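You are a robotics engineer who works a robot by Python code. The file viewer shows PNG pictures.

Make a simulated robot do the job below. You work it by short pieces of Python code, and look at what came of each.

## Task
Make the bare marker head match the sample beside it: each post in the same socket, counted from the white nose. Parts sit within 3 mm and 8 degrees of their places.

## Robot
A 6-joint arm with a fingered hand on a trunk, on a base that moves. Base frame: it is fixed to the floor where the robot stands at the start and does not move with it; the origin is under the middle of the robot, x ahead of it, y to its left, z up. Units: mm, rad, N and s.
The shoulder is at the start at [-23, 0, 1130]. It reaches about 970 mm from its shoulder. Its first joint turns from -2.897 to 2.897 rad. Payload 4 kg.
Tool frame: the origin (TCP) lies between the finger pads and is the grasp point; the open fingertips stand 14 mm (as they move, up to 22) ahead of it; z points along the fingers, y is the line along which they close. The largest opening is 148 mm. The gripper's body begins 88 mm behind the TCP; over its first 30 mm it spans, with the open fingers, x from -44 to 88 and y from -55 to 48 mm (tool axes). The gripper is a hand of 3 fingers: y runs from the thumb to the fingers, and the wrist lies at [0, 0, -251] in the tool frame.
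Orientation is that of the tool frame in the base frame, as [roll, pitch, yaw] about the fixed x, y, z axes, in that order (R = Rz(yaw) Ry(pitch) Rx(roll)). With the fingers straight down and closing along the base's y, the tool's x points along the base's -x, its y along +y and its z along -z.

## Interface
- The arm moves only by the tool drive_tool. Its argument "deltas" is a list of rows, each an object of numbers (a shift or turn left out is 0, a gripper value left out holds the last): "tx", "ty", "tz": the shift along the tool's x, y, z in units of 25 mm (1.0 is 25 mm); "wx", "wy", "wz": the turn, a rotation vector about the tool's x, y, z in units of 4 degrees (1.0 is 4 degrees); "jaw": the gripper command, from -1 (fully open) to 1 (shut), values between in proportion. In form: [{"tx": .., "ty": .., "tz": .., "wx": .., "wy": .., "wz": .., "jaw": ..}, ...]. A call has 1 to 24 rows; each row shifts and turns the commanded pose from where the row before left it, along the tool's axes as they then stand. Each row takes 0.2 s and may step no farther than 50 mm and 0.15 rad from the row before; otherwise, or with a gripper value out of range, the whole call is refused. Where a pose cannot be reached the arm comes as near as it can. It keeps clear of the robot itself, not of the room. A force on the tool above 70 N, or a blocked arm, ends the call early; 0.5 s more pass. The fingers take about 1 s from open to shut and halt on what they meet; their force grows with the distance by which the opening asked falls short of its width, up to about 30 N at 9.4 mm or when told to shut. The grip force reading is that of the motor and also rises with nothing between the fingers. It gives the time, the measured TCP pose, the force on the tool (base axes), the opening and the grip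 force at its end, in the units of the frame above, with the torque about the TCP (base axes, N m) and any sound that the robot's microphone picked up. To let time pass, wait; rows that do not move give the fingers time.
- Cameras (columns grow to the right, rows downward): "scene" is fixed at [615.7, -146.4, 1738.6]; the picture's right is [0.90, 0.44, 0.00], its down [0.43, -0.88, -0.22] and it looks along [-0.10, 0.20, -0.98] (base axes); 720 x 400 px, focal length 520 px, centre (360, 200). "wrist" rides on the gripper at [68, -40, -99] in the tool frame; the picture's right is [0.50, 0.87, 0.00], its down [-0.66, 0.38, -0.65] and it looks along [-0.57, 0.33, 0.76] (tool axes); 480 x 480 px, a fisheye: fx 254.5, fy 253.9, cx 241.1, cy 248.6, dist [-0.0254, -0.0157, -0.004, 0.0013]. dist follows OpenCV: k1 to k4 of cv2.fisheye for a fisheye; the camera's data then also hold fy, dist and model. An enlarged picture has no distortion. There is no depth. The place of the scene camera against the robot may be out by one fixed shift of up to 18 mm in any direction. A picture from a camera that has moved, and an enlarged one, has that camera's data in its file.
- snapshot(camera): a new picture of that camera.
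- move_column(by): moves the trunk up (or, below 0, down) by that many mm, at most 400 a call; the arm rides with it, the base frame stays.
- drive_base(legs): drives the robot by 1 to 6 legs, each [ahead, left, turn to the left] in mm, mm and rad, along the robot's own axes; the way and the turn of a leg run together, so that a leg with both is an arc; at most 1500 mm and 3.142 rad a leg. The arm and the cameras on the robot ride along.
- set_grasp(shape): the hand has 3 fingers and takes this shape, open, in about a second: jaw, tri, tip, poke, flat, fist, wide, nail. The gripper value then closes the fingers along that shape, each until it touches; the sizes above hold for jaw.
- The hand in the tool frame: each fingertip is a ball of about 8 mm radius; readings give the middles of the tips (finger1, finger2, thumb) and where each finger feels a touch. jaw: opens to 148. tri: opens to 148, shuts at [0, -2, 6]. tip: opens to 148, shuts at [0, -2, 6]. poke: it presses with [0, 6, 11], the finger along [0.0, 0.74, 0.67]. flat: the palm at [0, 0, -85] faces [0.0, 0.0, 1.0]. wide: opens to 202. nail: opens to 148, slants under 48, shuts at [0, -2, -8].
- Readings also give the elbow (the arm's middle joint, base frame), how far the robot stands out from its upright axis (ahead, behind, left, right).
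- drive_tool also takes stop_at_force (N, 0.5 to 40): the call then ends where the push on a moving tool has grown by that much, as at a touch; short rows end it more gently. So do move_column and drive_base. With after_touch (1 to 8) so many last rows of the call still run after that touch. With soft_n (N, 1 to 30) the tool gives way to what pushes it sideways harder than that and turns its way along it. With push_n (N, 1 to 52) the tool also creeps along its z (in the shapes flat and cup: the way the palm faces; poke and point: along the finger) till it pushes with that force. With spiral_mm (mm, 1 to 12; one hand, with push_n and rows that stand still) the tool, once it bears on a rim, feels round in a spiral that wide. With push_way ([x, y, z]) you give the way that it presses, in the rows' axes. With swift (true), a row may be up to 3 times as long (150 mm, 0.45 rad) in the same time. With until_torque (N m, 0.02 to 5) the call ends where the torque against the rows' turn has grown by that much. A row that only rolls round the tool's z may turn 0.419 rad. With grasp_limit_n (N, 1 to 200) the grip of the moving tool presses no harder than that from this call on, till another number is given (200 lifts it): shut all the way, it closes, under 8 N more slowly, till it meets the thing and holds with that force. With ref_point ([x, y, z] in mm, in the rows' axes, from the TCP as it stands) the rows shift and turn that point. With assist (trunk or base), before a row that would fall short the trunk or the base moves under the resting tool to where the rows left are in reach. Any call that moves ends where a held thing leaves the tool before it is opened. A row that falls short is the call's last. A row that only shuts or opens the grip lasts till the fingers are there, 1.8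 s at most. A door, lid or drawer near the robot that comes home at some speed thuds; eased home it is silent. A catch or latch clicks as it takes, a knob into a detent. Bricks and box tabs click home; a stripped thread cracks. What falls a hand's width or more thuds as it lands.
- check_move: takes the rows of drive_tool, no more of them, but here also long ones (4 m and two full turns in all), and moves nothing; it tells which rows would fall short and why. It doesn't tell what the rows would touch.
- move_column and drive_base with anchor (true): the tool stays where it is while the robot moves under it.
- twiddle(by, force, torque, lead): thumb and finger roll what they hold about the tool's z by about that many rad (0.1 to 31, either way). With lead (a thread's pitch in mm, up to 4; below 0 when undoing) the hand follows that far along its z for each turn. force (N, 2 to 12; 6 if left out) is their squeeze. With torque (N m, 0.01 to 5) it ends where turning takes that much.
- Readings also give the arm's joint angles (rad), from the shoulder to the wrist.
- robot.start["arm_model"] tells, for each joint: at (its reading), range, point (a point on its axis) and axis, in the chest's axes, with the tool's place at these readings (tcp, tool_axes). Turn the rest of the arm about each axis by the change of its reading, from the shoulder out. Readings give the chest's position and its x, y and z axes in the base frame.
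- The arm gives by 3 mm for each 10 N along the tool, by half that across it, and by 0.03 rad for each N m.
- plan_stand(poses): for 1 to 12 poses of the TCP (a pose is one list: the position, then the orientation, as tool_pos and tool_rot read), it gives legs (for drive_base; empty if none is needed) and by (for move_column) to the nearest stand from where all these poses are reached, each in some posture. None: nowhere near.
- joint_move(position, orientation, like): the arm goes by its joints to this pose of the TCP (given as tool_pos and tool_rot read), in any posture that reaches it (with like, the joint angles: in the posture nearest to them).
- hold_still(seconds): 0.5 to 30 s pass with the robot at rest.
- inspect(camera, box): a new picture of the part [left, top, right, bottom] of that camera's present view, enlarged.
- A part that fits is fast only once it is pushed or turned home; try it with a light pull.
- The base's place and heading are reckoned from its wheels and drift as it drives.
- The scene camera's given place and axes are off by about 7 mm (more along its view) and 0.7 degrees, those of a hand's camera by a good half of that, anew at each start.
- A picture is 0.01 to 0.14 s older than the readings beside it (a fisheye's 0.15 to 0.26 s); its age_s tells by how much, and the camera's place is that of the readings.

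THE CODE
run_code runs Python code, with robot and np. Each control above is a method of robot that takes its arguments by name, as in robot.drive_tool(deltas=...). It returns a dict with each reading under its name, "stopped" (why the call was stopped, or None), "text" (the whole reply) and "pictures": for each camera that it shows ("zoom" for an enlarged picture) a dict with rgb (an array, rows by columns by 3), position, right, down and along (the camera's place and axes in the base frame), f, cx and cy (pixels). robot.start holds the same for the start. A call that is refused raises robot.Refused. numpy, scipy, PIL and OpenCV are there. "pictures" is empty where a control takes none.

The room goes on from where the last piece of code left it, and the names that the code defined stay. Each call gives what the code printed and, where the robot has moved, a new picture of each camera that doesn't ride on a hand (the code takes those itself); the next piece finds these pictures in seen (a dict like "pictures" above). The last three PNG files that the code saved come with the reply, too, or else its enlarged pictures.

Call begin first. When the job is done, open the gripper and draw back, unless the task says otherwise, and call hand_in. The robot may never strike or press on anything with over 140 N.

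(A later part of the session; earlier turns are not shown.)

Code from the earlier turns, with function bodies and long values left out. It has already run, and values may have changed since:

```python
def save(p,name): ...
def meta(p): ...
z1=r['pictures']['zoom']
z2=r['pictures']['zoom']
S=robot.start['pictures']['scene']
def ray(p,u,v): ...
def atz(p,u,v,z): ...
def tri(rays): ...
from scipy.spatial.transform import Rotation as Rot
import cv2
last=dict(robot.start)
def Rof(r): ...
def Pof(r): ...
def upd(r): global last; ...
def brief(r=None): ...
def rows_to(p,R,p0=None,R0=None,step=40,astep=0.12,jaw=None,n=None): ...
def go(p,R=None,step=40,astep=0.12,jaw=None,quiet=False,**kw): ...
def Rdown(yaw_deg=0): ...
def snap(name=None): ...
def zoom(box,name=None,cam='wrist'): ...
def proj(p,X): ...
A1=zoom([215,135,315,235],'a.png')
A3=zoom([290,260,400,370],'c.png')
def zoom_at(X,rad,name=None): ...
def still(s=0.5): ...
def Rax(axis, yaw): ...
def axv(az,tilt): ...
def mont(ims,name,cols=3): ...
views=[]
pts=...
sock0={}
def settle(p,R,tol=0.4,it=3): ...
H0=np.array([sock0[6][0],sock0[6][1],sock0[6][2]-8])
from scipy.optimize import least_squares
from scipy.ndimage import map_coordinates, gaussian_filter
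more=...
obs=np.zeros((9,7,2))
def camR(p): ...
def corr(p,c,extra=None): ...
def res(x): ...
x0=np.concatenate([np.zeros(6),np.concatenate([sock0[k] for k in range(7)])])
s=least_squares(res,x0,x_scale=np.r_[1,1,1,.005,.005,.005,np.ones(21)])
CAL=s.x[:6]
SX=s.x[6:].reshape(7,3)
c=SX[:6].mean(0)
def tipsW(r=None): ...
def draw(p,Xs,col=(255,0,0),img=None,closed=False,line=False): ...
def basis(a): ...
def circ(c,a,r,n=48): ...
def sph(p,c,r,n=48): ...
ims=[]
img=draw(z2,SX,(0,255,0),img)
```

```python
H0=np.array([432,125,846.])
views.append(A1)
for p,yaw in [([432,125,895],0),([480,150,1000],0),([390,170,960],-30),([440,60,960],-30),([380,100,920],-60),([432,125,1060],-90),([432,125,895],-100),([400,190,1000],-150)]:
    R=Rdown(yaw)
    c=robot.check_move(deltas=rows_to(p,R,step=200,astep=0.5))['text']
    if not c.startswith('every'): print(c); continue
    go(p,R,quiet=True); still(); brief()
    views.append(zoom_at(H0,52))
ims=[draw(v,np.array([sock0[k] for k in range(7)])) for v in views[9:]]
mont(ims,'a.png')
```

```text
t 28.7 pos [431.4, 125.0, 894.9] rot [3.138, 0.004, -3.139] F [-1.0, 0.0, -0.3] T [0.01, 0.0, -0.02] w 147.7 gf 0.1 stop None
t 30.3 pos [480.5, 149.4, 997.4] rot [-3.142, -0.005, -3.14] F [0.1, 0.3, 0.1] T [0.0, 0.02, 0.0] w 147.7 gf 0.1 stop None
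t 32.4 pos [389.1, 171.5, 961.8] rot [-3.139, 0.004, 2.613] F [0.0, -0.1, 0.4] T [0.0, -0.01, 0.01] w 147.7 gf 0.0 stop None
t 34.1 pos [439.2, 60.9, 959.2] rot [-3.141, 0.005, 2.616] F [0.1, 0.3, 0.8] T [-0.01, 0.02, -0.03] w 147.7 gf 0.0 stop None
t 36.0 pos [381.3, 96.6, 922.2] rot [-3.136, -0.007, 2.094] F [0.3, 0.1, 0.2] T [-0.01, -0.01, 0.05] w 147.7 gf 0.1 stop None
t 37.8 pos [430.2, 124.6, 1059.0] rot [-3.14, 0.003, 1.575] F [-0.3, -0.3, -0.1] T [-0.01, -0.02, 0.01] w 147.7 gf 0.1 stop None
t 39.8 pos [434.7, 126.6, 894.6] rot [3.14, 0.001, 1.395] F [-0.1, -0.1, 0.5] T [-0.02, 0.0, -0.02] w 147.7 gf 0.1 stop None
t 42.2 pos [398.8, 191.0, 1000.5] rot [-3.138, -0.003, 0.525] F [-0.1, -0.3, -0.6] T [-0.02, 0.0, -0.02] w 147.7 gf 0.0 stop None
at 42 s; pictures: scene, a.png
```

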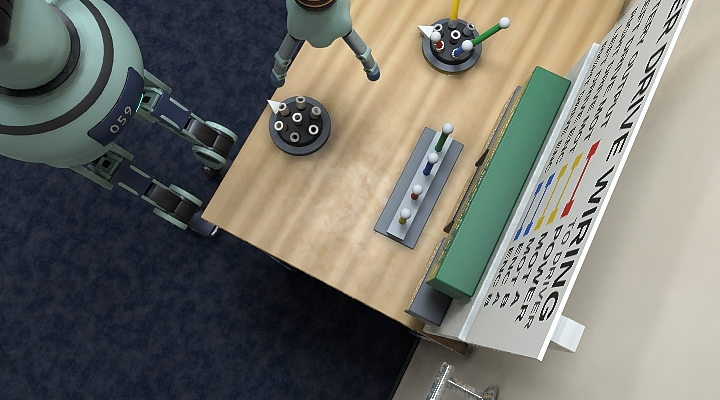

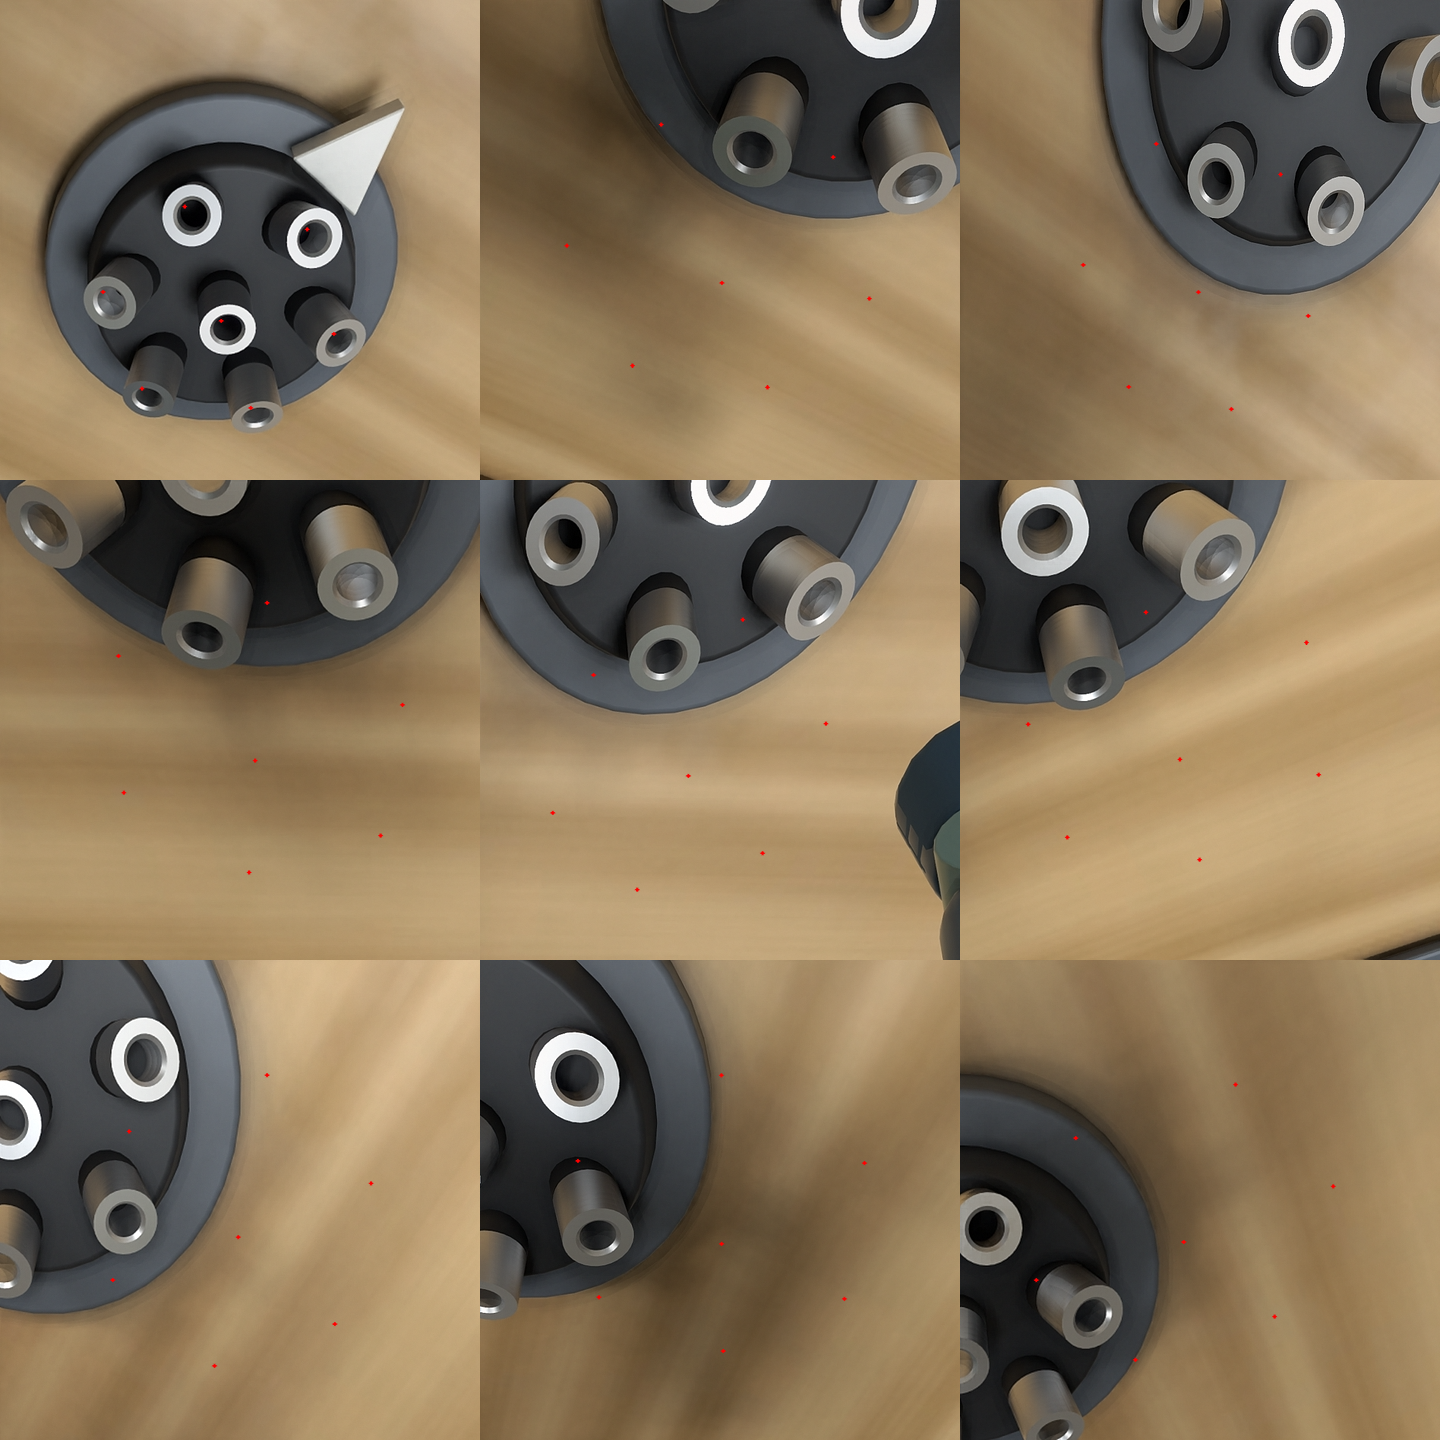

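```python
print(last['text'])
for k,l in {3:[(10,752,150),(11,1216,181),(12,203,637),(13,664,657),(14,1087,683),(15,125,1221),(16,599,1237),(17,1093,1316)]}.items():
    x,e=tri([ray(views[i],u%480,v%480) for i,u,v in l]); print(k,x.round(1),np.round(e,1),'shift',(x-sock0[k]).round(1))
shift=x-sock0[3]; shift[2]=0
s1=zoom([250,80,370,180],None,'scene'); still(3); print(last['text']); s2=zoom([250,80,370,180],'a.png','scene')
print('diff',np.abs(s1['rgb'].astype(float)-s2['rgb']).mean())
s3=zoom([400,0,520,90],'b.png','scene'); print('sample diff',np.abs(s3['rgb'].astype(float)-z1['rgb']).mean())
H1=H0+shift
zoom_at(H1,75,'c.png');
```

```text
clock: 42.2
tool_pos: [398.8, 191.0, 1000.5]
tool_rot: [-3.138, -0.003, 0.525]
wrist_force: [-0.1, -0.3, -0.6]
mean force: [-0.03, -0.05, 0.02]
wrist_torque: [-0.02, 0.0, -0.02]
grip_width: 147.7
grip_force: 0.0
shape: jaw
fingertips: [[71.1, 41.1, 6.7], [-71.1, 40.7, 5.9], [0.2, -80.8, 5.7]]
joint angles: [-0.44, 0.293, 0.0, 1.911, -0.072, 0.819, 1.532]
elbow: [148.5, 60.3, 1455.8]
trunk travel left (down, up): [-279.0, 37.0]
robot x, y, heading: [-1.3, 0.2, -0.001]
stands out: [491.0, 274.0, 348.0, 260.0]
chest position: [-52.1, -0.2, 1134.0]
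chest axes: [[0.9919, 0.0, -0.1272], [0.0, 1.0, 0.0], [0.1272, 0.0, 0.9919]]
3 [405.3 115.1 850.9] [1.7 2.4 1.9 0.8 1.2 2.4 0.3 0.4] shift [-61.6  -3.1   0.8]
clock: 45.2
tool_pos: [398.8, 191.1, 1000.4]
tool_rot: [-3.138, -0.003, 0.525]
wrist_force: [0.0, -0.6, 0.4]
mean force: [0.04, 0.26, -0.12]
wrist_torque: [-0.04, 0.03, 0.0]
grip_width: 147.7
grip_force: 0.0
shape: jaw
fingertips: [[71.1, 41.1, 6.7], [-71.1, 40.7, 5.9], [0.2, -80.8, 5.7]]
joint angles: [-0.44, 0.293, 0.0, 1.911, -0.072, 0.819, 1.531]
elbow: [148.5, 60.3, 1455.8]
trunk travel left (down, up): [-279.0, 37.0]
robot x, y, heading: [-1.3, 0.2, -0.001]
stands out: [491.0, 274.0, 348.0, 260.0]
chest position: [-52.1, -0.2, 1134.0]
chest axes: [[0.9919, 0.0, -0.1272], [0.0, 1.0, 0.0], [0.1272, 0.0, 0.9919]]
diff 0.8322025462962963
sample diff 3.2229328703703706
at 45 s; pictures: scene, a.png, b.png, c.png
```

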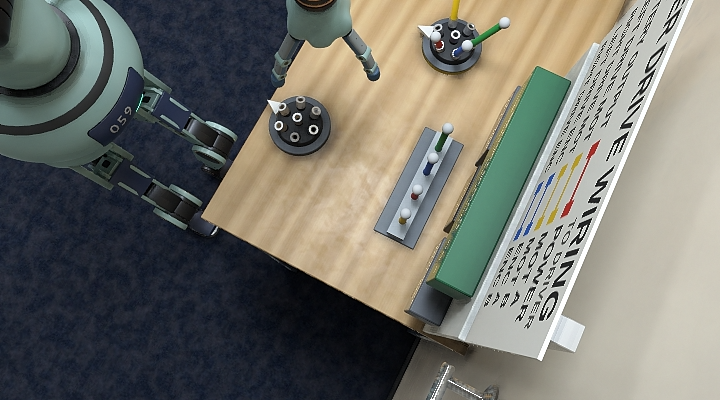

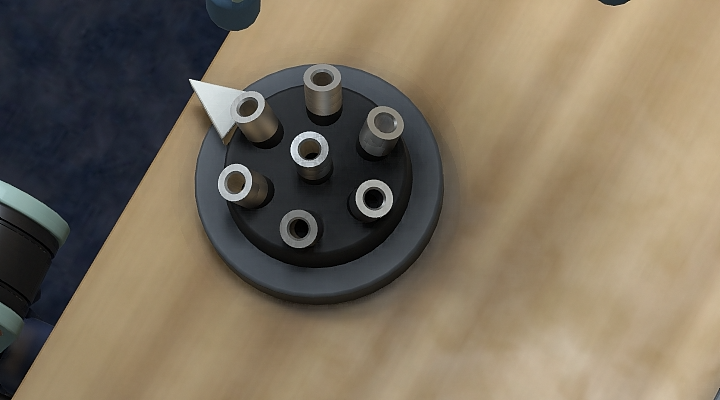

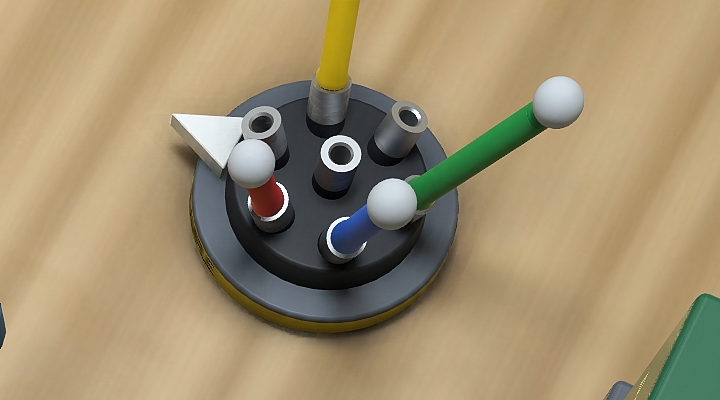

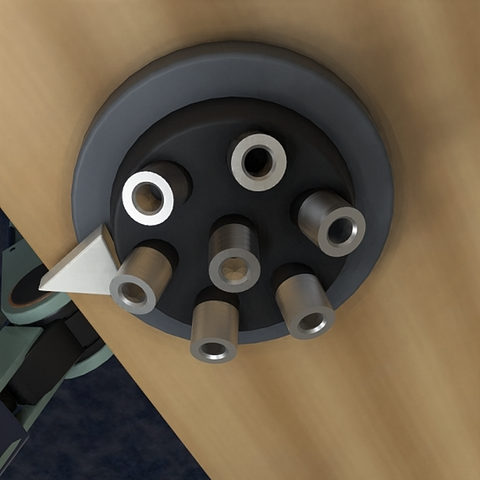

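```python
def texts(r):
    known=('clock','tool_','wrist_','mean force','grip_','shape','fingertips','joint','elbow','trunk','robot x','stands','chest')
    t=[l for l in r['text'].split('\n') if not l.startswith(known)]
    if t: print('  NOTE:',t)
nv=[zoom_at(H1,52)]
for az,tilt,yaw,off in [(0,0,-160,(10,-10,70)),(0,0,-90,(0,0,200)),(0,0,-100,(-20,30,80)),(90,15,-60,(30,40,100)),(0,0,-20,(10,-55,110)),(0,0,0,(50,25,150)),(270,15,10,(0,-20,75)),(0,0,60,(20,20,110))]:
    p=H1+off; R=Rax(axv(az,tilt),yaw)
    c=robot.check_move(deltas=rows_to(p,R,step=200,astep=0.5))['text']
    if not c.startswith('every'): print(c); continue
    r=go(p,R,quiet=True); texts(r); still(); brief()
    nv.append(zoom_at(H1,52))
ims=[draw(v,np.array([sock0[k]+shift for k in range(7)])) for v in nv]
mont(ims,'a.png')
```

```text
t 46.8 pos [383.2, 111.1, 916.7] rot [3.14, -0.004, 0.353] F [-0.2, 0.6, -0.8] T [0.0, 0.0, 0.02] w 147.7 gf 0.0 stop None
t 49.9 pos [368.2, 122.9, 1045.8] rot [-3.14, 0.004, 1.564] F [-0.5, 0.0, 1.0] T [0.01, 0.01, 0.02] w 147.7 gf 0.1 stop None
t 51.6 pos [350.3, 152.9, 926.8] rot [-3.137, -0.003, 1.398] F [-0.1, -0.3, 1.1] T [-0.02, 0.0, 0.0] w 147.7 gf 0.0 stop None
t 53.8 pos [400.7, 161.1, 945.7] rot [-3.009, 0.227, 2.108] F [-0.1, -0.8, 0.7] T [0.02, 0.03, 0.0] w 147.7 gf 0.1 stop None
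t 56.0 pos [380.0, 68.1, 954.8] rot [-3.141, 0.0, 2.788] F [0.5, 0.3, -0.4] T [-0.03, 0.02, 0.03] w 147.7 gf 0.0 stop None
t 57.7 pos [420.0, 147.1, 995.5] rot [-3.139, 0.006, 3.141] F [-0.5, -0.5, 0.0] T [0.0, -0.03, -0.01] w 147.7 gf 0.1 stop None
t 59.3 pos [371.7, 101.0, 922.5] rot [2.882, 0.05, -2.972] F [-0.2, -0.1, -0.6] T [0.03, -0.01, -0.05] w 147.7 gf 0.1 stop None
t 61.8 pos [390.9, 140.5, 956.0] rot [3.136, -0.006, -2.095] F [0.1, 0.1, 0.8] T [0.02, 0.02, 0.01] w 147.7 gf 0.0 stop None
at 62 s; pictures: scene, a.png
```

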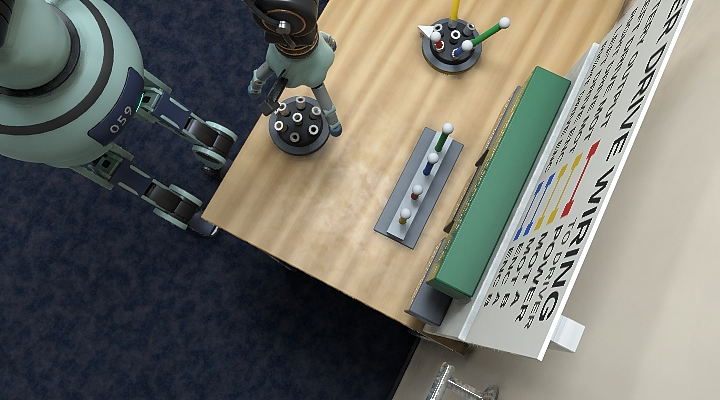

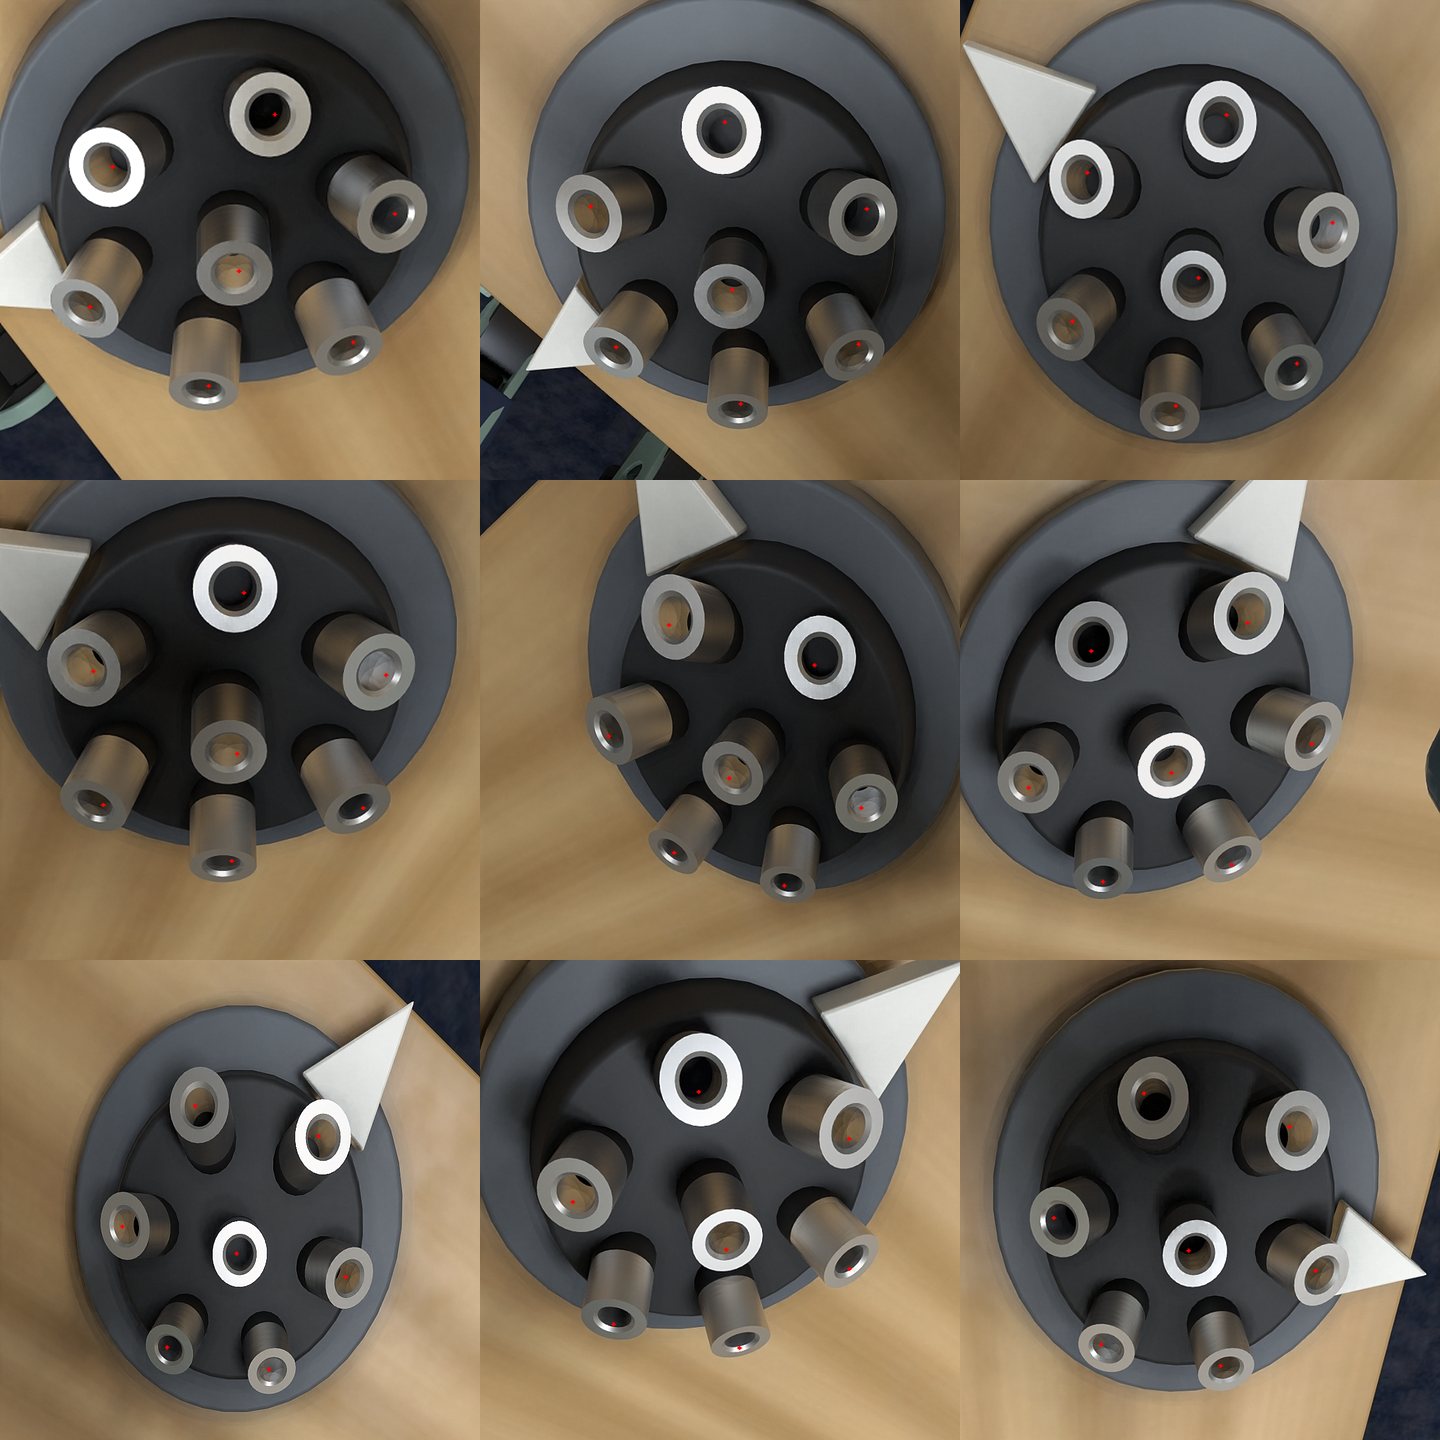

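```python
def headmodel(hp,g):
    # hp: x,y,z,phi ; g: r,dz,tilt,Ro,Ri
    Cs=[];As=[]
    for k in range(6):
        az=hp[3]+k*np.pi/3; e=np.array([np.cos(az),np.sin(az),0])
        Cs.append(hp[:3]+g[0]*e); As.append(e*np.sin(g[2])+np.array([0,0,np.cos(g[2])]))
    Cs.append(hp[:3]+[0,0,g[1]]); As.append(np.array([0,0,1.]))
    return np.array(Cs),np.array(As)
NP=36
TT=np.linspace(0,2*np.pi,NP,endpoint=False)
def rimpts(hp,g):
    Cs,As=headmodel(hp,g);out=[]
    for c,a in zip(Cs,As):
        for r in (g[3],g[4]): out.append(circ(c,a,r,NP))
    return np.array(out)  # 14,NP,3
def grads(p):
    if 'gx' not in p:
        im=np.sqrt(np.asarray(p['rgb']).astype(float)+5)*16
        p['gx']=[gaussian_filter(im[...,c],0.9,order=(0,1)) for c in range(3)]
        p['gy']=[gaussian_filter(im[...,c],0.9,order=(1,0)) for c in range(3)]
    return p['gx'],p['gy']
def gsample(p,uv,n):
    gx,gy=grads(p); co=[uv[...,1],uv[...,0]]
    return np.sqrt(sum((map_coordinates(gx[c],co,order=1)*n[...,0]+map_coordinates(gy[c],co,order=1)*n[...,1])**2 for c in range(3))/3)
def normals(uv):
    t=np.roll(uv,-1,-2)-np.roll(uv,1,-2); n=np.stack([t[...,1],-t[...,0]],-1); return n/np.linalg.norm(n,axis=-1,keepdims=True)
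def coarse(p,uv,n,rng=24,st=2):
    best=None
    sh=np.array([(a,b) for a in np.arange(-rng,rng+1,st) for b in np.arange(-rng,rng+1,st)],float)
    U=uv.reshape(1,-1,2)+sh[:,None,:]; N=np.broadcast_to(n.reshape(1,-1,2),U.shape)
    sc=np.sqrt(gsample(p,U,N)).sum(1)
    return sh[sc.argmax()]
def edges(p,uv,n,w=4,thr=2.0):
    s=np.arange(-w,w+.01,0.25)
    U=uv[...,None,:]+s[:,None]*n[...,None,:]
    G=gsample(p,U,np.broadcast_to(n[...,None,:],U.shape))
    j=G.argmax(-1); gm=G.max(-1)
    ok=(gm>thr)&(j>0)&(j<len(s)-1)&(uv.min(-1)>5)&(uv.max(-1)<475)
    return uv+s[j][...,None]*n, ok
allv=views[:10]+nv+views[10:]; grp=[0]*10+[1]*len(nv)+[1]*len(views[10:])
g=np.array([36.2,4.4,np.radians(25),7.6,4.6]); hps=np.array([[432,124.8,850.4,np.radians(168.7)],[370.4,121.7,850.4,np.radians(168.7)]])
cal=np.zeros(6); ex=np.zeros((len(allv),6))
from scipy.sparse import lil_matrix
def fit(it_list):
    global g,hps,cal,ex,sol,E
    for (co,w) in it_list:
        E=[]
        for i,v in enumerate(allv):
            uv=proj(corr(v,cal,ex[i]),rimpts(hps[grp[i]],g).reshape(-1,3)).reshape(14,NP,2); n=normals(uv)
            if co: uv=uv+coarse(v,uv,n)
            e,ok=edges(v,uv,n,w); E.append((e,n,ok))
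        SIG=np.r_[[0.3]*3,[0.0015]*3]
        def unpack(x): return x[:6],x[6:11],x[11:19].reshape(2,4),x[19:].reshape(-1,6)
        def res(x):
            c,g_,h_,e_=unpack(x); P=[rimpts(h,g_).reshape(-1,3) for h in h_]; out=[]
            for i,v in enumerate(allv):
                e,n,ok=E[i]; uv=proj(corr(v,c,e_[i]),P[grp[i]]).reshape(14,NP,2)
                d=((uv-e)*n).sum(-1)[ok]/1.0
                out.append(np.sign(d)*np.sqrt(np.log1p(d*d))*0.6); out.append(e_[i]/SIG)
            out.append(c[:3]/3); out.append(c[3:]/0.006); out.append([(h_[0,2]-h_[1,2])/0.1])
            return np.concatenate(out)
        x0=np.r_[cal,g,hps.ravel(),ex.ravel()]
        m=len(res(x0)); Sp=lil_matrix((m,len(x0)),dtype=int); Sp[:,:19]=1; r0=0
        for i in range(len(allv)):
            k=E[i][2].sum()+6; Sp[r0:r0+k,19+6*i:25+6*i]=1; r0+=k
        sc=np.r_[1,1,1,.005,.005,.005,1,1,.02,.3,.3,[1,1,1,.01]*2,np.tile(SIG,len(allv))]
        x=x0
        from scipy.optimize._numdiff import approx_derivative
        for _ in range(6):
            J=approx_derivative(lambda y:res(y*sc),x/sc,method='2-point',abs_step=1e-4,sparsity=Sp).toarray(); f=res(x)
            x=x-np.linalg.solve(J.T@J+1e-6*np.eye(len(x)),J.T@f)*sc
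        cal,g,hps,ex=[np.array(a) for a in unpack(x)]
        sd=np.sqrt(np.diag(np.linalg.inv(J.T@J)))*sc
        print('rms',np.sqrt(np.mean(f**2)).round(3),'cal',cal[:3].round(2),np.degrees(cal[3:]).round(2),'g',g[[0,1,3,4]].round(2),np.degrees(g[2]).round(2))
    print(hps[:,:3].round(2),np.degrees(hps[:,3]).round(2)); print('sd',sd[:19].round(3)); print(ex[:,:3].std(0).round(2),np.degrees(ex[:,3:]).std(0).round(3))
import time;t0=time.time()
fit([(1,5),(1,3),(0,2.5)]); print(time.time()-t0)
def drawhead(v,hp,img=None):
    for P in rimpts(hp,g): img=draw(v,P,(255,0,0),img=img,line=True,closed=True)
    return img
mont([drawhead(corr(allv[i],cal),hps[grp[i]]) for i in (0,5,9,10,13,16)],'a.png')
```

```text
rms 0.629 cal [-0.13 -2.44 -0.23] [-0.01 -0.1   0.15] g [36.43  4.05  8.21  4.74] 24.43
rms 0.531 cal [-0.33 -2.19 -0.7 ] [ 0.04 -0.08  0.17] g [36.42  3.91  8.43  4.67] 24.74
rms 0.474 cal [-0.11 -2.24 -0.41] [ 0.1  -0.13  0.14] g [36.3   3.85  8.52  4.47] 24.43
[[432.54 124.58 845.44]
 [368.42 121.81 845.48]] [169.16 169.07]
sd [0.251 0.438 0.501 0.001 0.001 0.001 0.06  0.056 0.003 0.017 0.012 0.14
 0.137 0.544 0.002 0.134 0.137 0.545 0.002]
[0.26 0.29 0.16] [0.1   0.075 0.039]
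14.33986759185791
at 62 s; pictures: a.png
```

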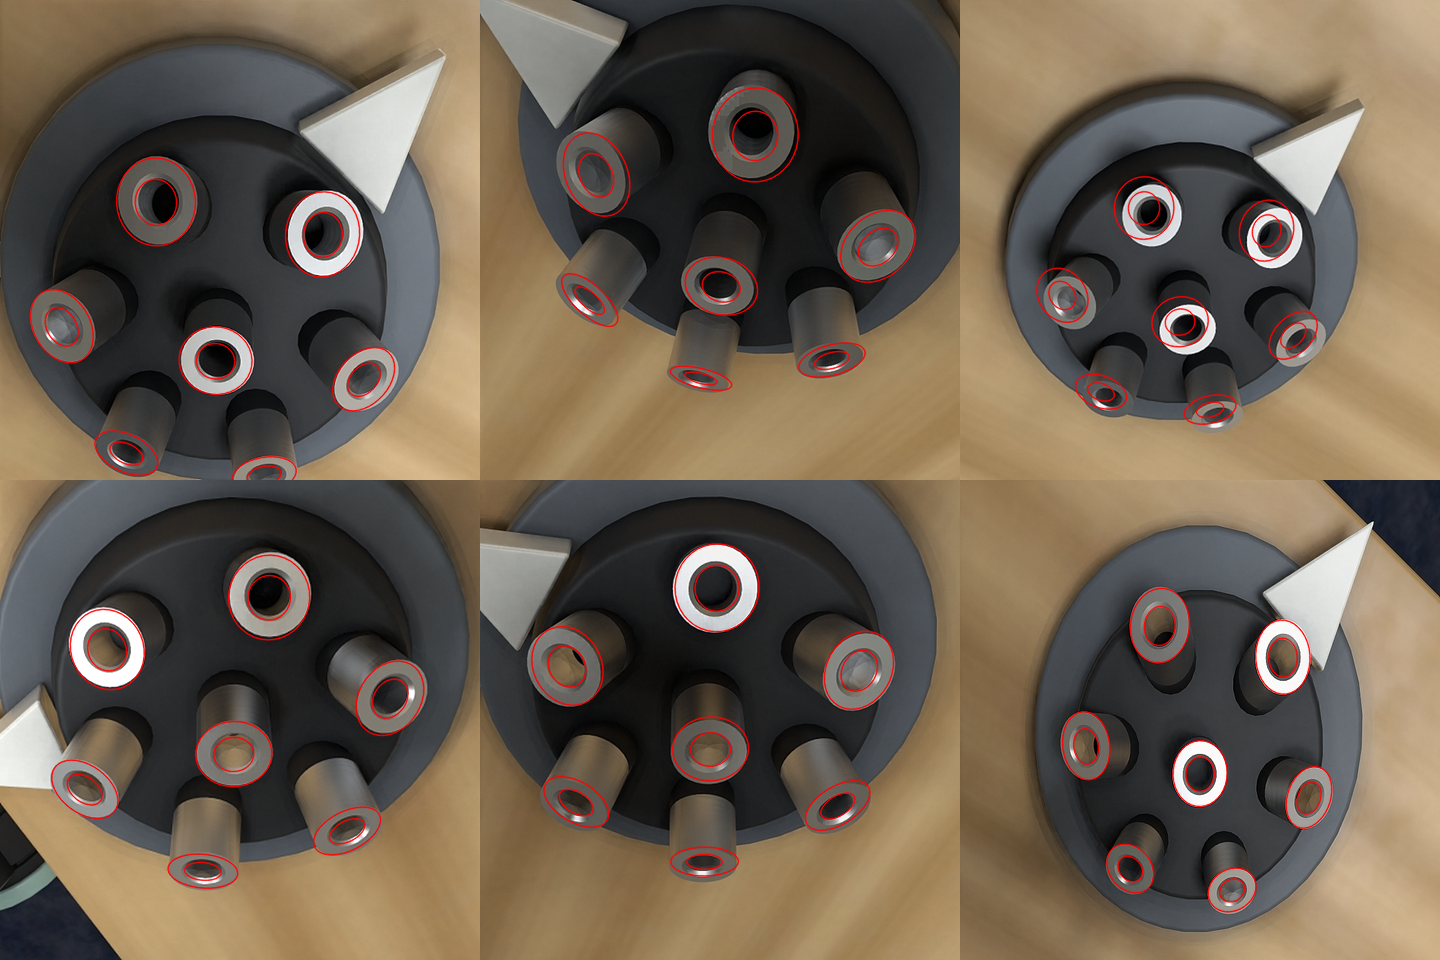

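```python
keep=[i for i in range(len(allv)) if i!=9]
allv=[allv[i] for i in keep]; grp=[grp[i] for i in keep]; ex=ex[keep]
g[4]=5.3; g[2]=np.radians(20)
fit([(0,4),(0,3),(0,2.5),(0,2),(0,2)])
mont([drawhead(corr(allv[i],cal),hps[grp[i]]) for i in (0,5,6,9,12,15)],'a.png')
```

```text
rms 0.439 cal [-0.27 -1.48 -0.59] [ 0.23 -0.05  0.09] g [36.55  3.99  8.51  5.32] 20.39
rms 0.229 cal [-0.23 -1.24 -0.48] [ 0.29 -0.06  0.09] g [36.55  3.98  8.51  5.36] 20.1
rms 0.204 cal [-0.21 -1.23 -0.44] [ 0.3  -0.06  0.08] g [36.54  3.98  8.51  5.36] 20.11
rms 0.189 cal [-0.21 -1.22 -0.41] [ 0.31 -0.06  0.08] g [36.54  3.98  8.51  5.36] 20.11
rms 0.188 cal [-0.21 -1.21 -0.42] [ 0.31 -0.06  0.08] g [36.54  3.98  8.51  5.36] 20.11
[[432.65 124.46 846.43]
 [368.51 121.75 846.45]] [169.25 169.19]
sd [0.227 0.408 0.483 0.001 0.001 0.001 0.058 0.034 0.002 0.015 0.011 0.138
 0.134 0.519 0.002 0.129 0.132 0.519 0.002]
[0.31 0.28 0.24] [0.066 0.071 0.034]
at 62 s; pictures: a.png
```

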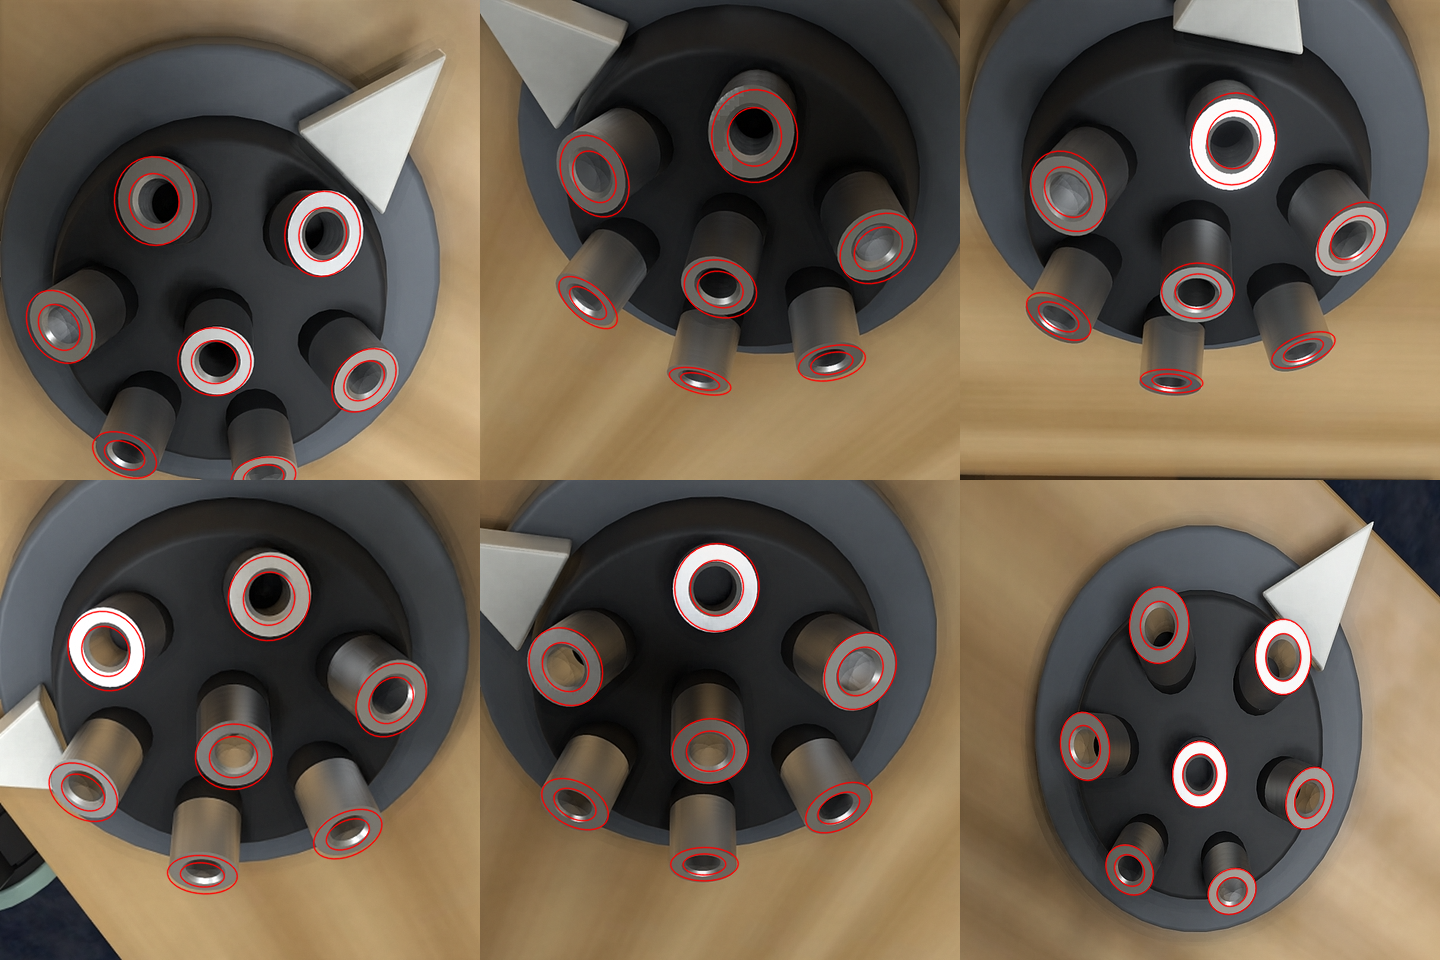

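```python
HP=hps[1].copy()
SM=np.array([552,385,880.]); RK=np.array([615,108,880.])
sv=[];rv=[]
for p,yaw in [([450,300,1030],0),([510,400,1040],-60),([480,200,1030],-50),([490,60,1010],-10),([510,110,990],-30)]:
    R=Rdown(yaw)
    c=robot.check_move(deltas=rows_to(p,R,step=200,astep=0.5))['text']
    if not c.startswith('every'): print(c); continue
    if not sv: go([391,140,1030],quiet=True)
    r=go(p,R,quiet=True); texts(r); still(); brief()
    if p[1]>250: sv.append(zoom_at(SM,100))
    else: rv.append(zoom_at(RK,115))
mont(sv,'a.png',2); mont(rv,'b.png'); mont([v['full'] for v in sv+rv],'c.png')
```

```text
t 65.3 pos [448.7, 297.2, 1030.7] rot [-3.14, -0.002, -3.14] F [0.1, -0.6, 0.6] T [0.01, 0.0, 0.03] w 147.7 gf 0.2 stop None
t 68.1 pos [511.2, 401.0, 1038.5] rot [3.141, -0.004, 2.092] F [0.0, -0.5, 0.4] T [0.01, 0.03, 0.02] w 147.7 gf 0.1 stop None
t 70.2 pos [479.9, 197.4, 1030.9] rot [-3.141, 0.006, 2.271] F [-0.4, -1.2, 0.8] T [0.02, 0.0, 0.02] w 147.7 gf 0.1 stop None
t 72.4 pos [490.1, 62.3, 1010.4] rot [3.138, 0.003, 2.966] F [-0.4, 0.9, -0.2] T [0.01, 0.02, -0.01] w 147.7 gf 0.1 stop None
t 73.9 pos [509.7, 108.6, 988.2] rot [-3.139, 0.0, 2.617] F [-0.2, -0.6, -0.3] T [-0.05, -0.02, -0.05] w 147.7 gf 0.0 stop None
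at 74 s; pictures: scene, a.png, b.png, c.png
```

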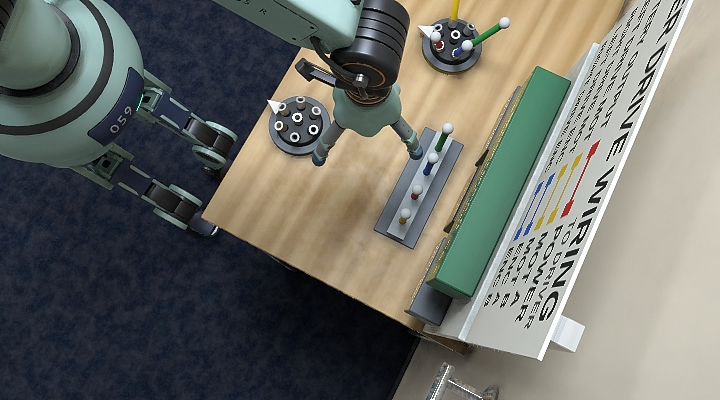

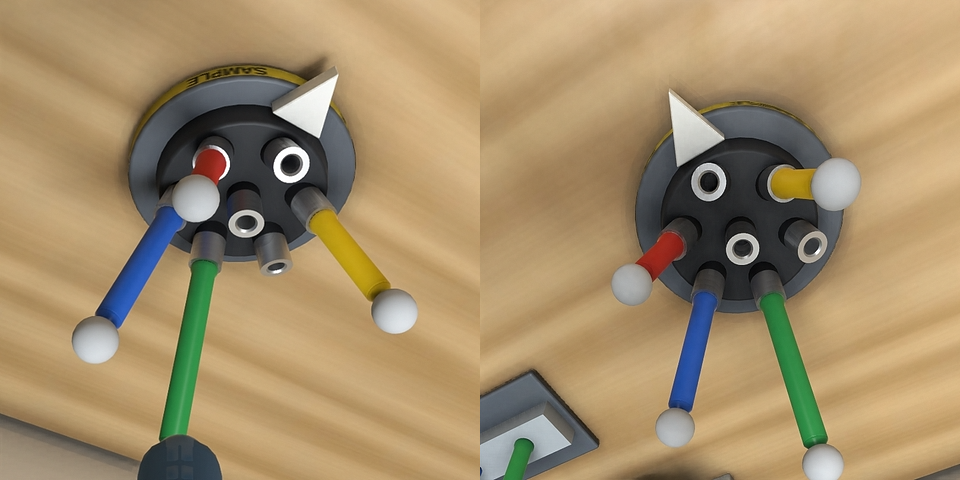

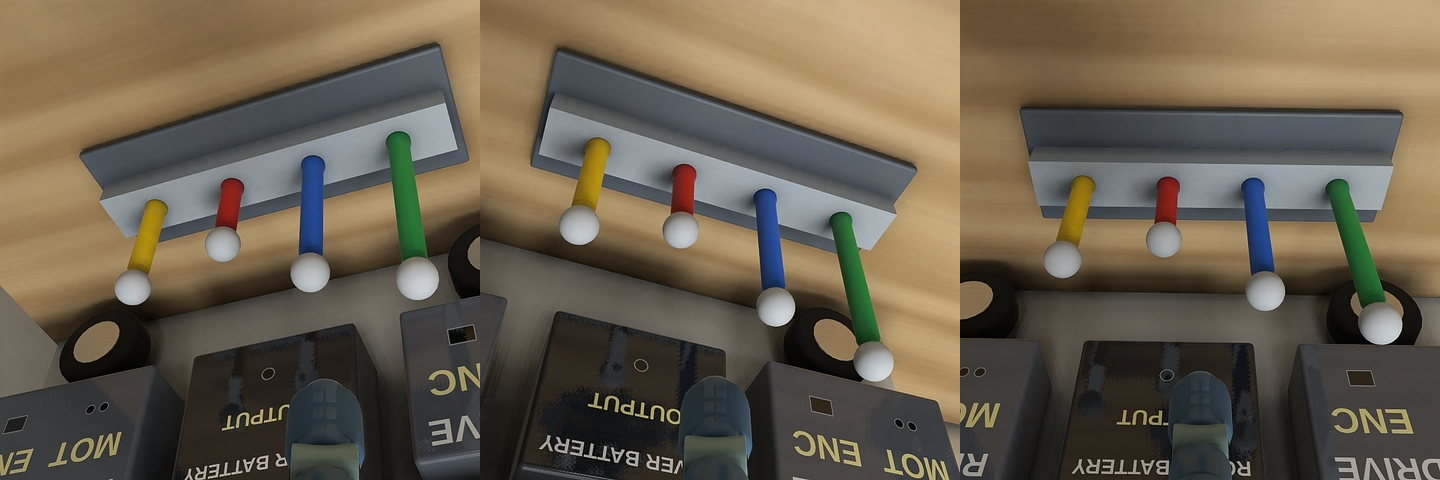

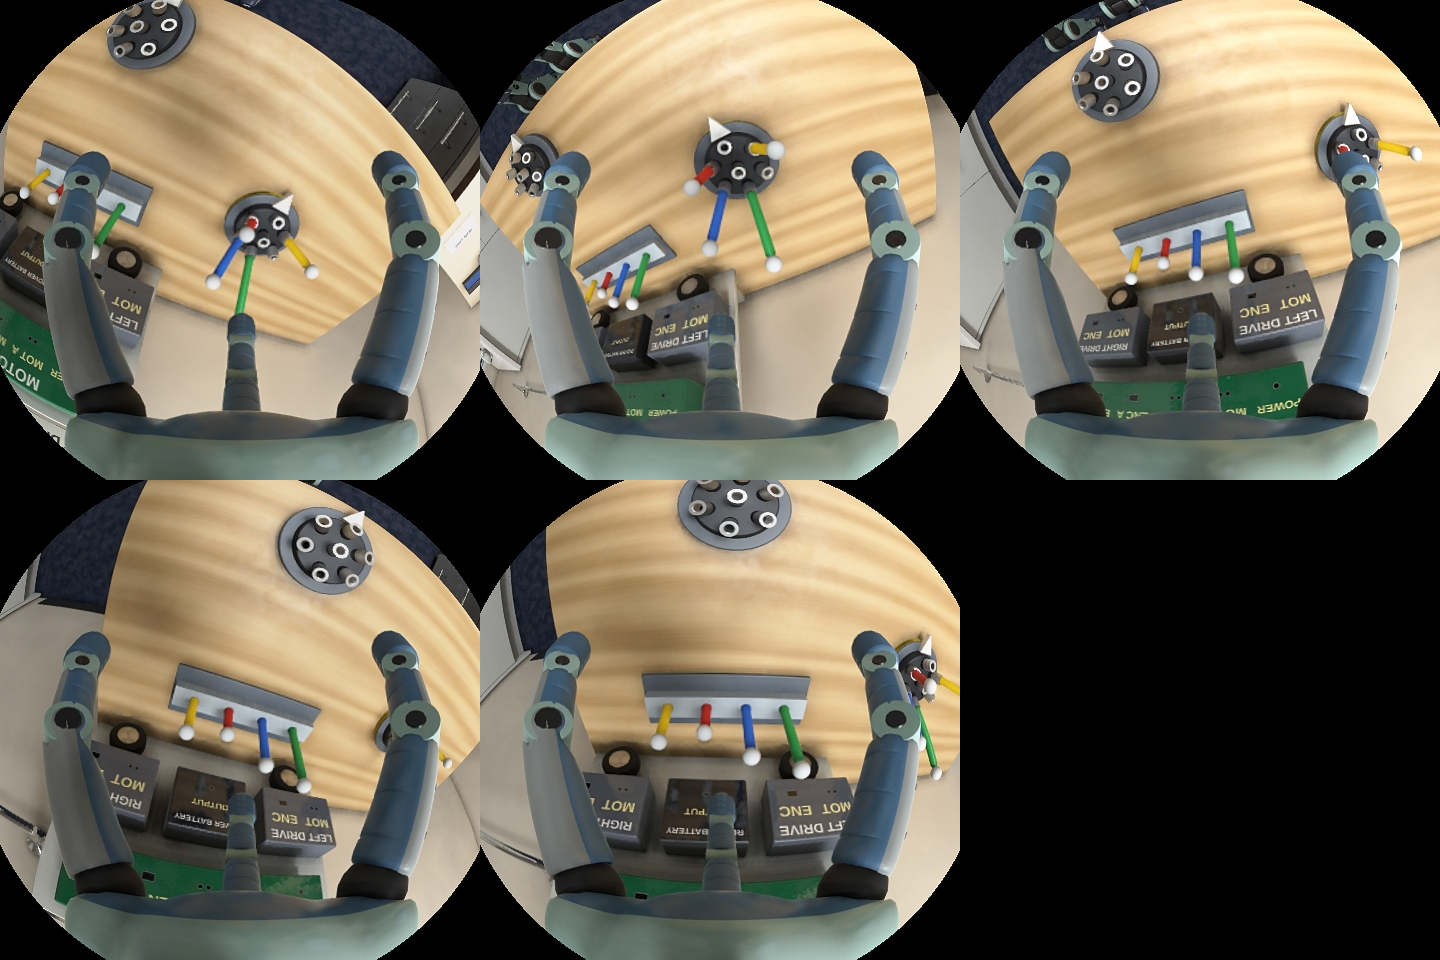

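```python
def T(vs,uvs):
    x,e=tri([ray(corr(v,cal),u%480,w%480) for v,(u,w) in zip(vs,uvs)]); return x,np.round(e,1)
def fitball(vs,X,r=10.,w=(5,3,2)):
    x=np.r_[X,r]
    for ww in w:
        EE=[]
        for v in vs:
            q=corr(v,cal); uv=proj(q,sph(q,x[:3],x[3])); n=normals(uv); e,ok=edges(v,uv,n,ww); EE.append((q,e,n,ok))
        def res(y): return np.concatenate([((proj(q,sph(q,y[:3],y[3]))-e)*n).sum(-1)[ok] for q,e,n,ok in EE])
        s=least_squares(res,x,loss='cauchy'); x=s.x
    return x,np.sqrt(np.mean(s.fun**2))
ballpx={'y':[(132,287),(579,225),(1062,260)],'r':[(222,244),(680,230),(1164,240)],'b':[(310,272),(775,307),(1265,291)],'g':[(417,277),(873,361),(1380,322)]}
basepx={'y':[(155,210),(597,149),(1083,187)],'r':[(232,189),(684,175),(1168,188)],'b':[(313,167),(765,199),(1253,189)],'g':[(398,143),(840,222),(1337,190)]}
BALL={}
for k in ballpx:
    x,e=T(rv,ballpx[k]); b,rm=fitball(rv,x); BALL[k]=b[:3]; print(k,x.round(1),e,b.round(2),round(rm,2),'base',T(rv,basepx[k]))
print('rack top corners',T(rv,[(100,200),(551,108),(1028,162)]),T(rv,[(445,104),(896,213),(1392,166)]))
print('rack plate',T(rv,[(80,154),(557,48),(1021,110)]),T(rv,[(439,45),(916,166),(1403,113)]))
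print('battery box',T(rv,[(195,356),(557,312),(1085,342)]),T(rv,[(356,325),(725,349),(1254,344)]))
print('left box',T(rv,[(401,314),(769,362),(1301,346)]))
F=[v['full'] for v in rv]
print('green board corner',T([F[0],F[1]],[(1303,362),(321,876)]))
print('sample balls')
sb={'r':[(196,198),(631,284)],'b':[(95,340),(674,427)],'y':[(394,311),(836,184)]}
SB={}
for k in sb:
    x,e=T(sv,sb[k]); b,rm=fitball(sv,x); SB[k]=b[:3]; print(k,x.round(1),e,b.round(1))
SB['g']=T([sv[1],A3],[(822,464),(133,371)])[0]; print('g',SB['g'], tri([ray(corr(sv[1],cal),342,464),ray(z1,558,102)]))
c6=T(sv,[(246,223),(742,248)]); c0=T(sv,[(291,164),(708,182)]); c4=T(sv,[(276,267),(812,245)]); print(c6,c0,c4)
phiS=np.arctan2(*(c0[0]-c6[0])[1::-1]); hS=np.r_[c6[0]-[0,0,4],phiS]; Cs,As=headmodel(hS,g); print(np.degrees(phiS))
for k,i in dict(r=1,b=2,g=3,y=5).items():
    d=SB[k]-Cs[i]; print(k,'along',(d@As[i]).round(1),'off',np.linalg.norm(d-(d@As[i])*As[i]).round(1))
for z in (1000,1100,1200): print(z,[atz(S,*uv,z).round() for uv in [(537,66),(435,280),(471,297)]])
```

```text
y [617.1  38.5 890.3] [0.8 1.  0.2] [617.35  38.46 889.99   8.85] 0.68 base (array([617.5798125 ,  38.3382344 , 827.58788225]), array([0.6, 0.7, 0.2]))
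r [618.3  88.4 873.8] [0.8 1.  0.3] [619.38  87.99 871.45   9.28] 0.78 base (array([618.31045902,  88.60747511, 827.64912002]), array([0.5, 0.7, 0.2]))
b [619.3 138.5 909.5] [0.8 1.1 0.4] [618.96 138.43 908.9    9.34] 0.59 base (array([619.02178181, 138.71156444, 827.69586017]), array([0.4, 0.6, 0.2]))
g [619.9 188.7 928.1] [0.8 1.3 0.5] [620.   188.57 927.68   9.41] 0.72 base (array([619.91266287, 188.42755073, 827.47204077]), array([0.8, 1. , 0.3]))
rack top corners (array([601.43315443,   9.47918701, 825.42067442]), array([1. , 1.1, 0.6])) (array([604.85818431, 218.41990415, 824.80173561]), array([0.2, 0.3, 0.5]))
rack plate (array([578.37237651,   4.72551591, 805.8116216 ]), array([0.6, 0.2, 0.4])) (array([581.12715917, 223.69332563, 805.39396187]), array([0.1, 0.3, 0.4]))
battery box (array([685.00513173,  40.4059566 , 888.19888248]), array([1.3, 1.3, 0.3])) (array([689.49465265, 139.12626023, 886.27433905]), array([0.4, 0.3, 0.3]))
left box (array([686.96986514, 166.09866563, 889.39020904]), array([0.7, 0.7, 0.3]))
green board corner (array([ 688.18504458,  243.79744441, 1024.63751808]), array([0.6, 0.6]))
sample balls
r [530.1 352.2 891.1] [0.1 0.1] [530.7 352.2 890.5   9.4]
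b [589.3 340.  925.5] [0.3 0.3] [590.  340.1 924.6   9.4]
y [530.1 449.7 905.7] [0.1 0.1] [529.8 449.2 906.    9.4]
g [627.47726383 396.53645385 945.91914706] (array([621.83097713, 396.22103685, 949.43881688]), [2.093118568846017, 2.0931185688460663])
(array([558.0194721 , 397.82027829, 848.78994641]), array([0.2, 0.2])) (array([521.53292709, 398.4939924 , 844.70689161]), array([0., 0.])) (array([577.13327462, 429.38019273, 844.34574676]), array([0.5, 0.5]))
178.9421692629632
r along 48.7 off 0.2
b along 85.1 off 0.3
g along 106.3 off 3.8
y along 65.1 off 0.3
1000 [array([ 694.,  314., 1000.]), array([ 688.,  -54., 1000.]), array([ 743.,  -54., 1000.])]
1100 [array([ 683.,  251., 1100.]), array([ 678.,  -67., 1100.]), array([ 726.,  -66., 1100.])]
1200 [array([ 673.,  189., 1200.]), array([ 668.,  -79., 1200.]), array([ 708.,  -79., 1200.])]
at 74 s; pictures: none, as the robot has not moved
```

```python
ims=[]
def jawv(w): return float(np.clip(1-w/74.,-1,1))
def setjaw(w,**kw):
    r=upd(robot.drive_tool(deltas=[{'jaw':jawv(w)},{},{}],**kw)); return r
for w in (60,34,11):
    r=setjaw(w); still(); print(w,last['grip_width'],last['grip_force'],last['fingertips'],last['stands out'])
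    ims.append(snap())
mont(ims,'a.png')
zoom([300,50,460,170],'b.png','scene');
```

```text
60 59.9 0.0 [[31.8, 18.0, 6.5], [-32.7, 18.2, 5.6], [0.7, -38.1, 5.6]] [583.0, 274.0, 348.0, 260.0]
34 33.6 0.1 [[21.7, 12.9, 5.2], [-21.4, 13.2, 6.3], [-0.7, -24.6, 6.2]] [575.0, 274.0, 348.0, 260.0]
11 11.7 0.0 [[11.4, 6.5, 5.6], [-11.3, 6.9, 6.5], [0.9, -14.6, 6.2]] [567.0, 274.0, 348.0, 260.0]
at 81 s; pictures: scene, a.png, b.png
```

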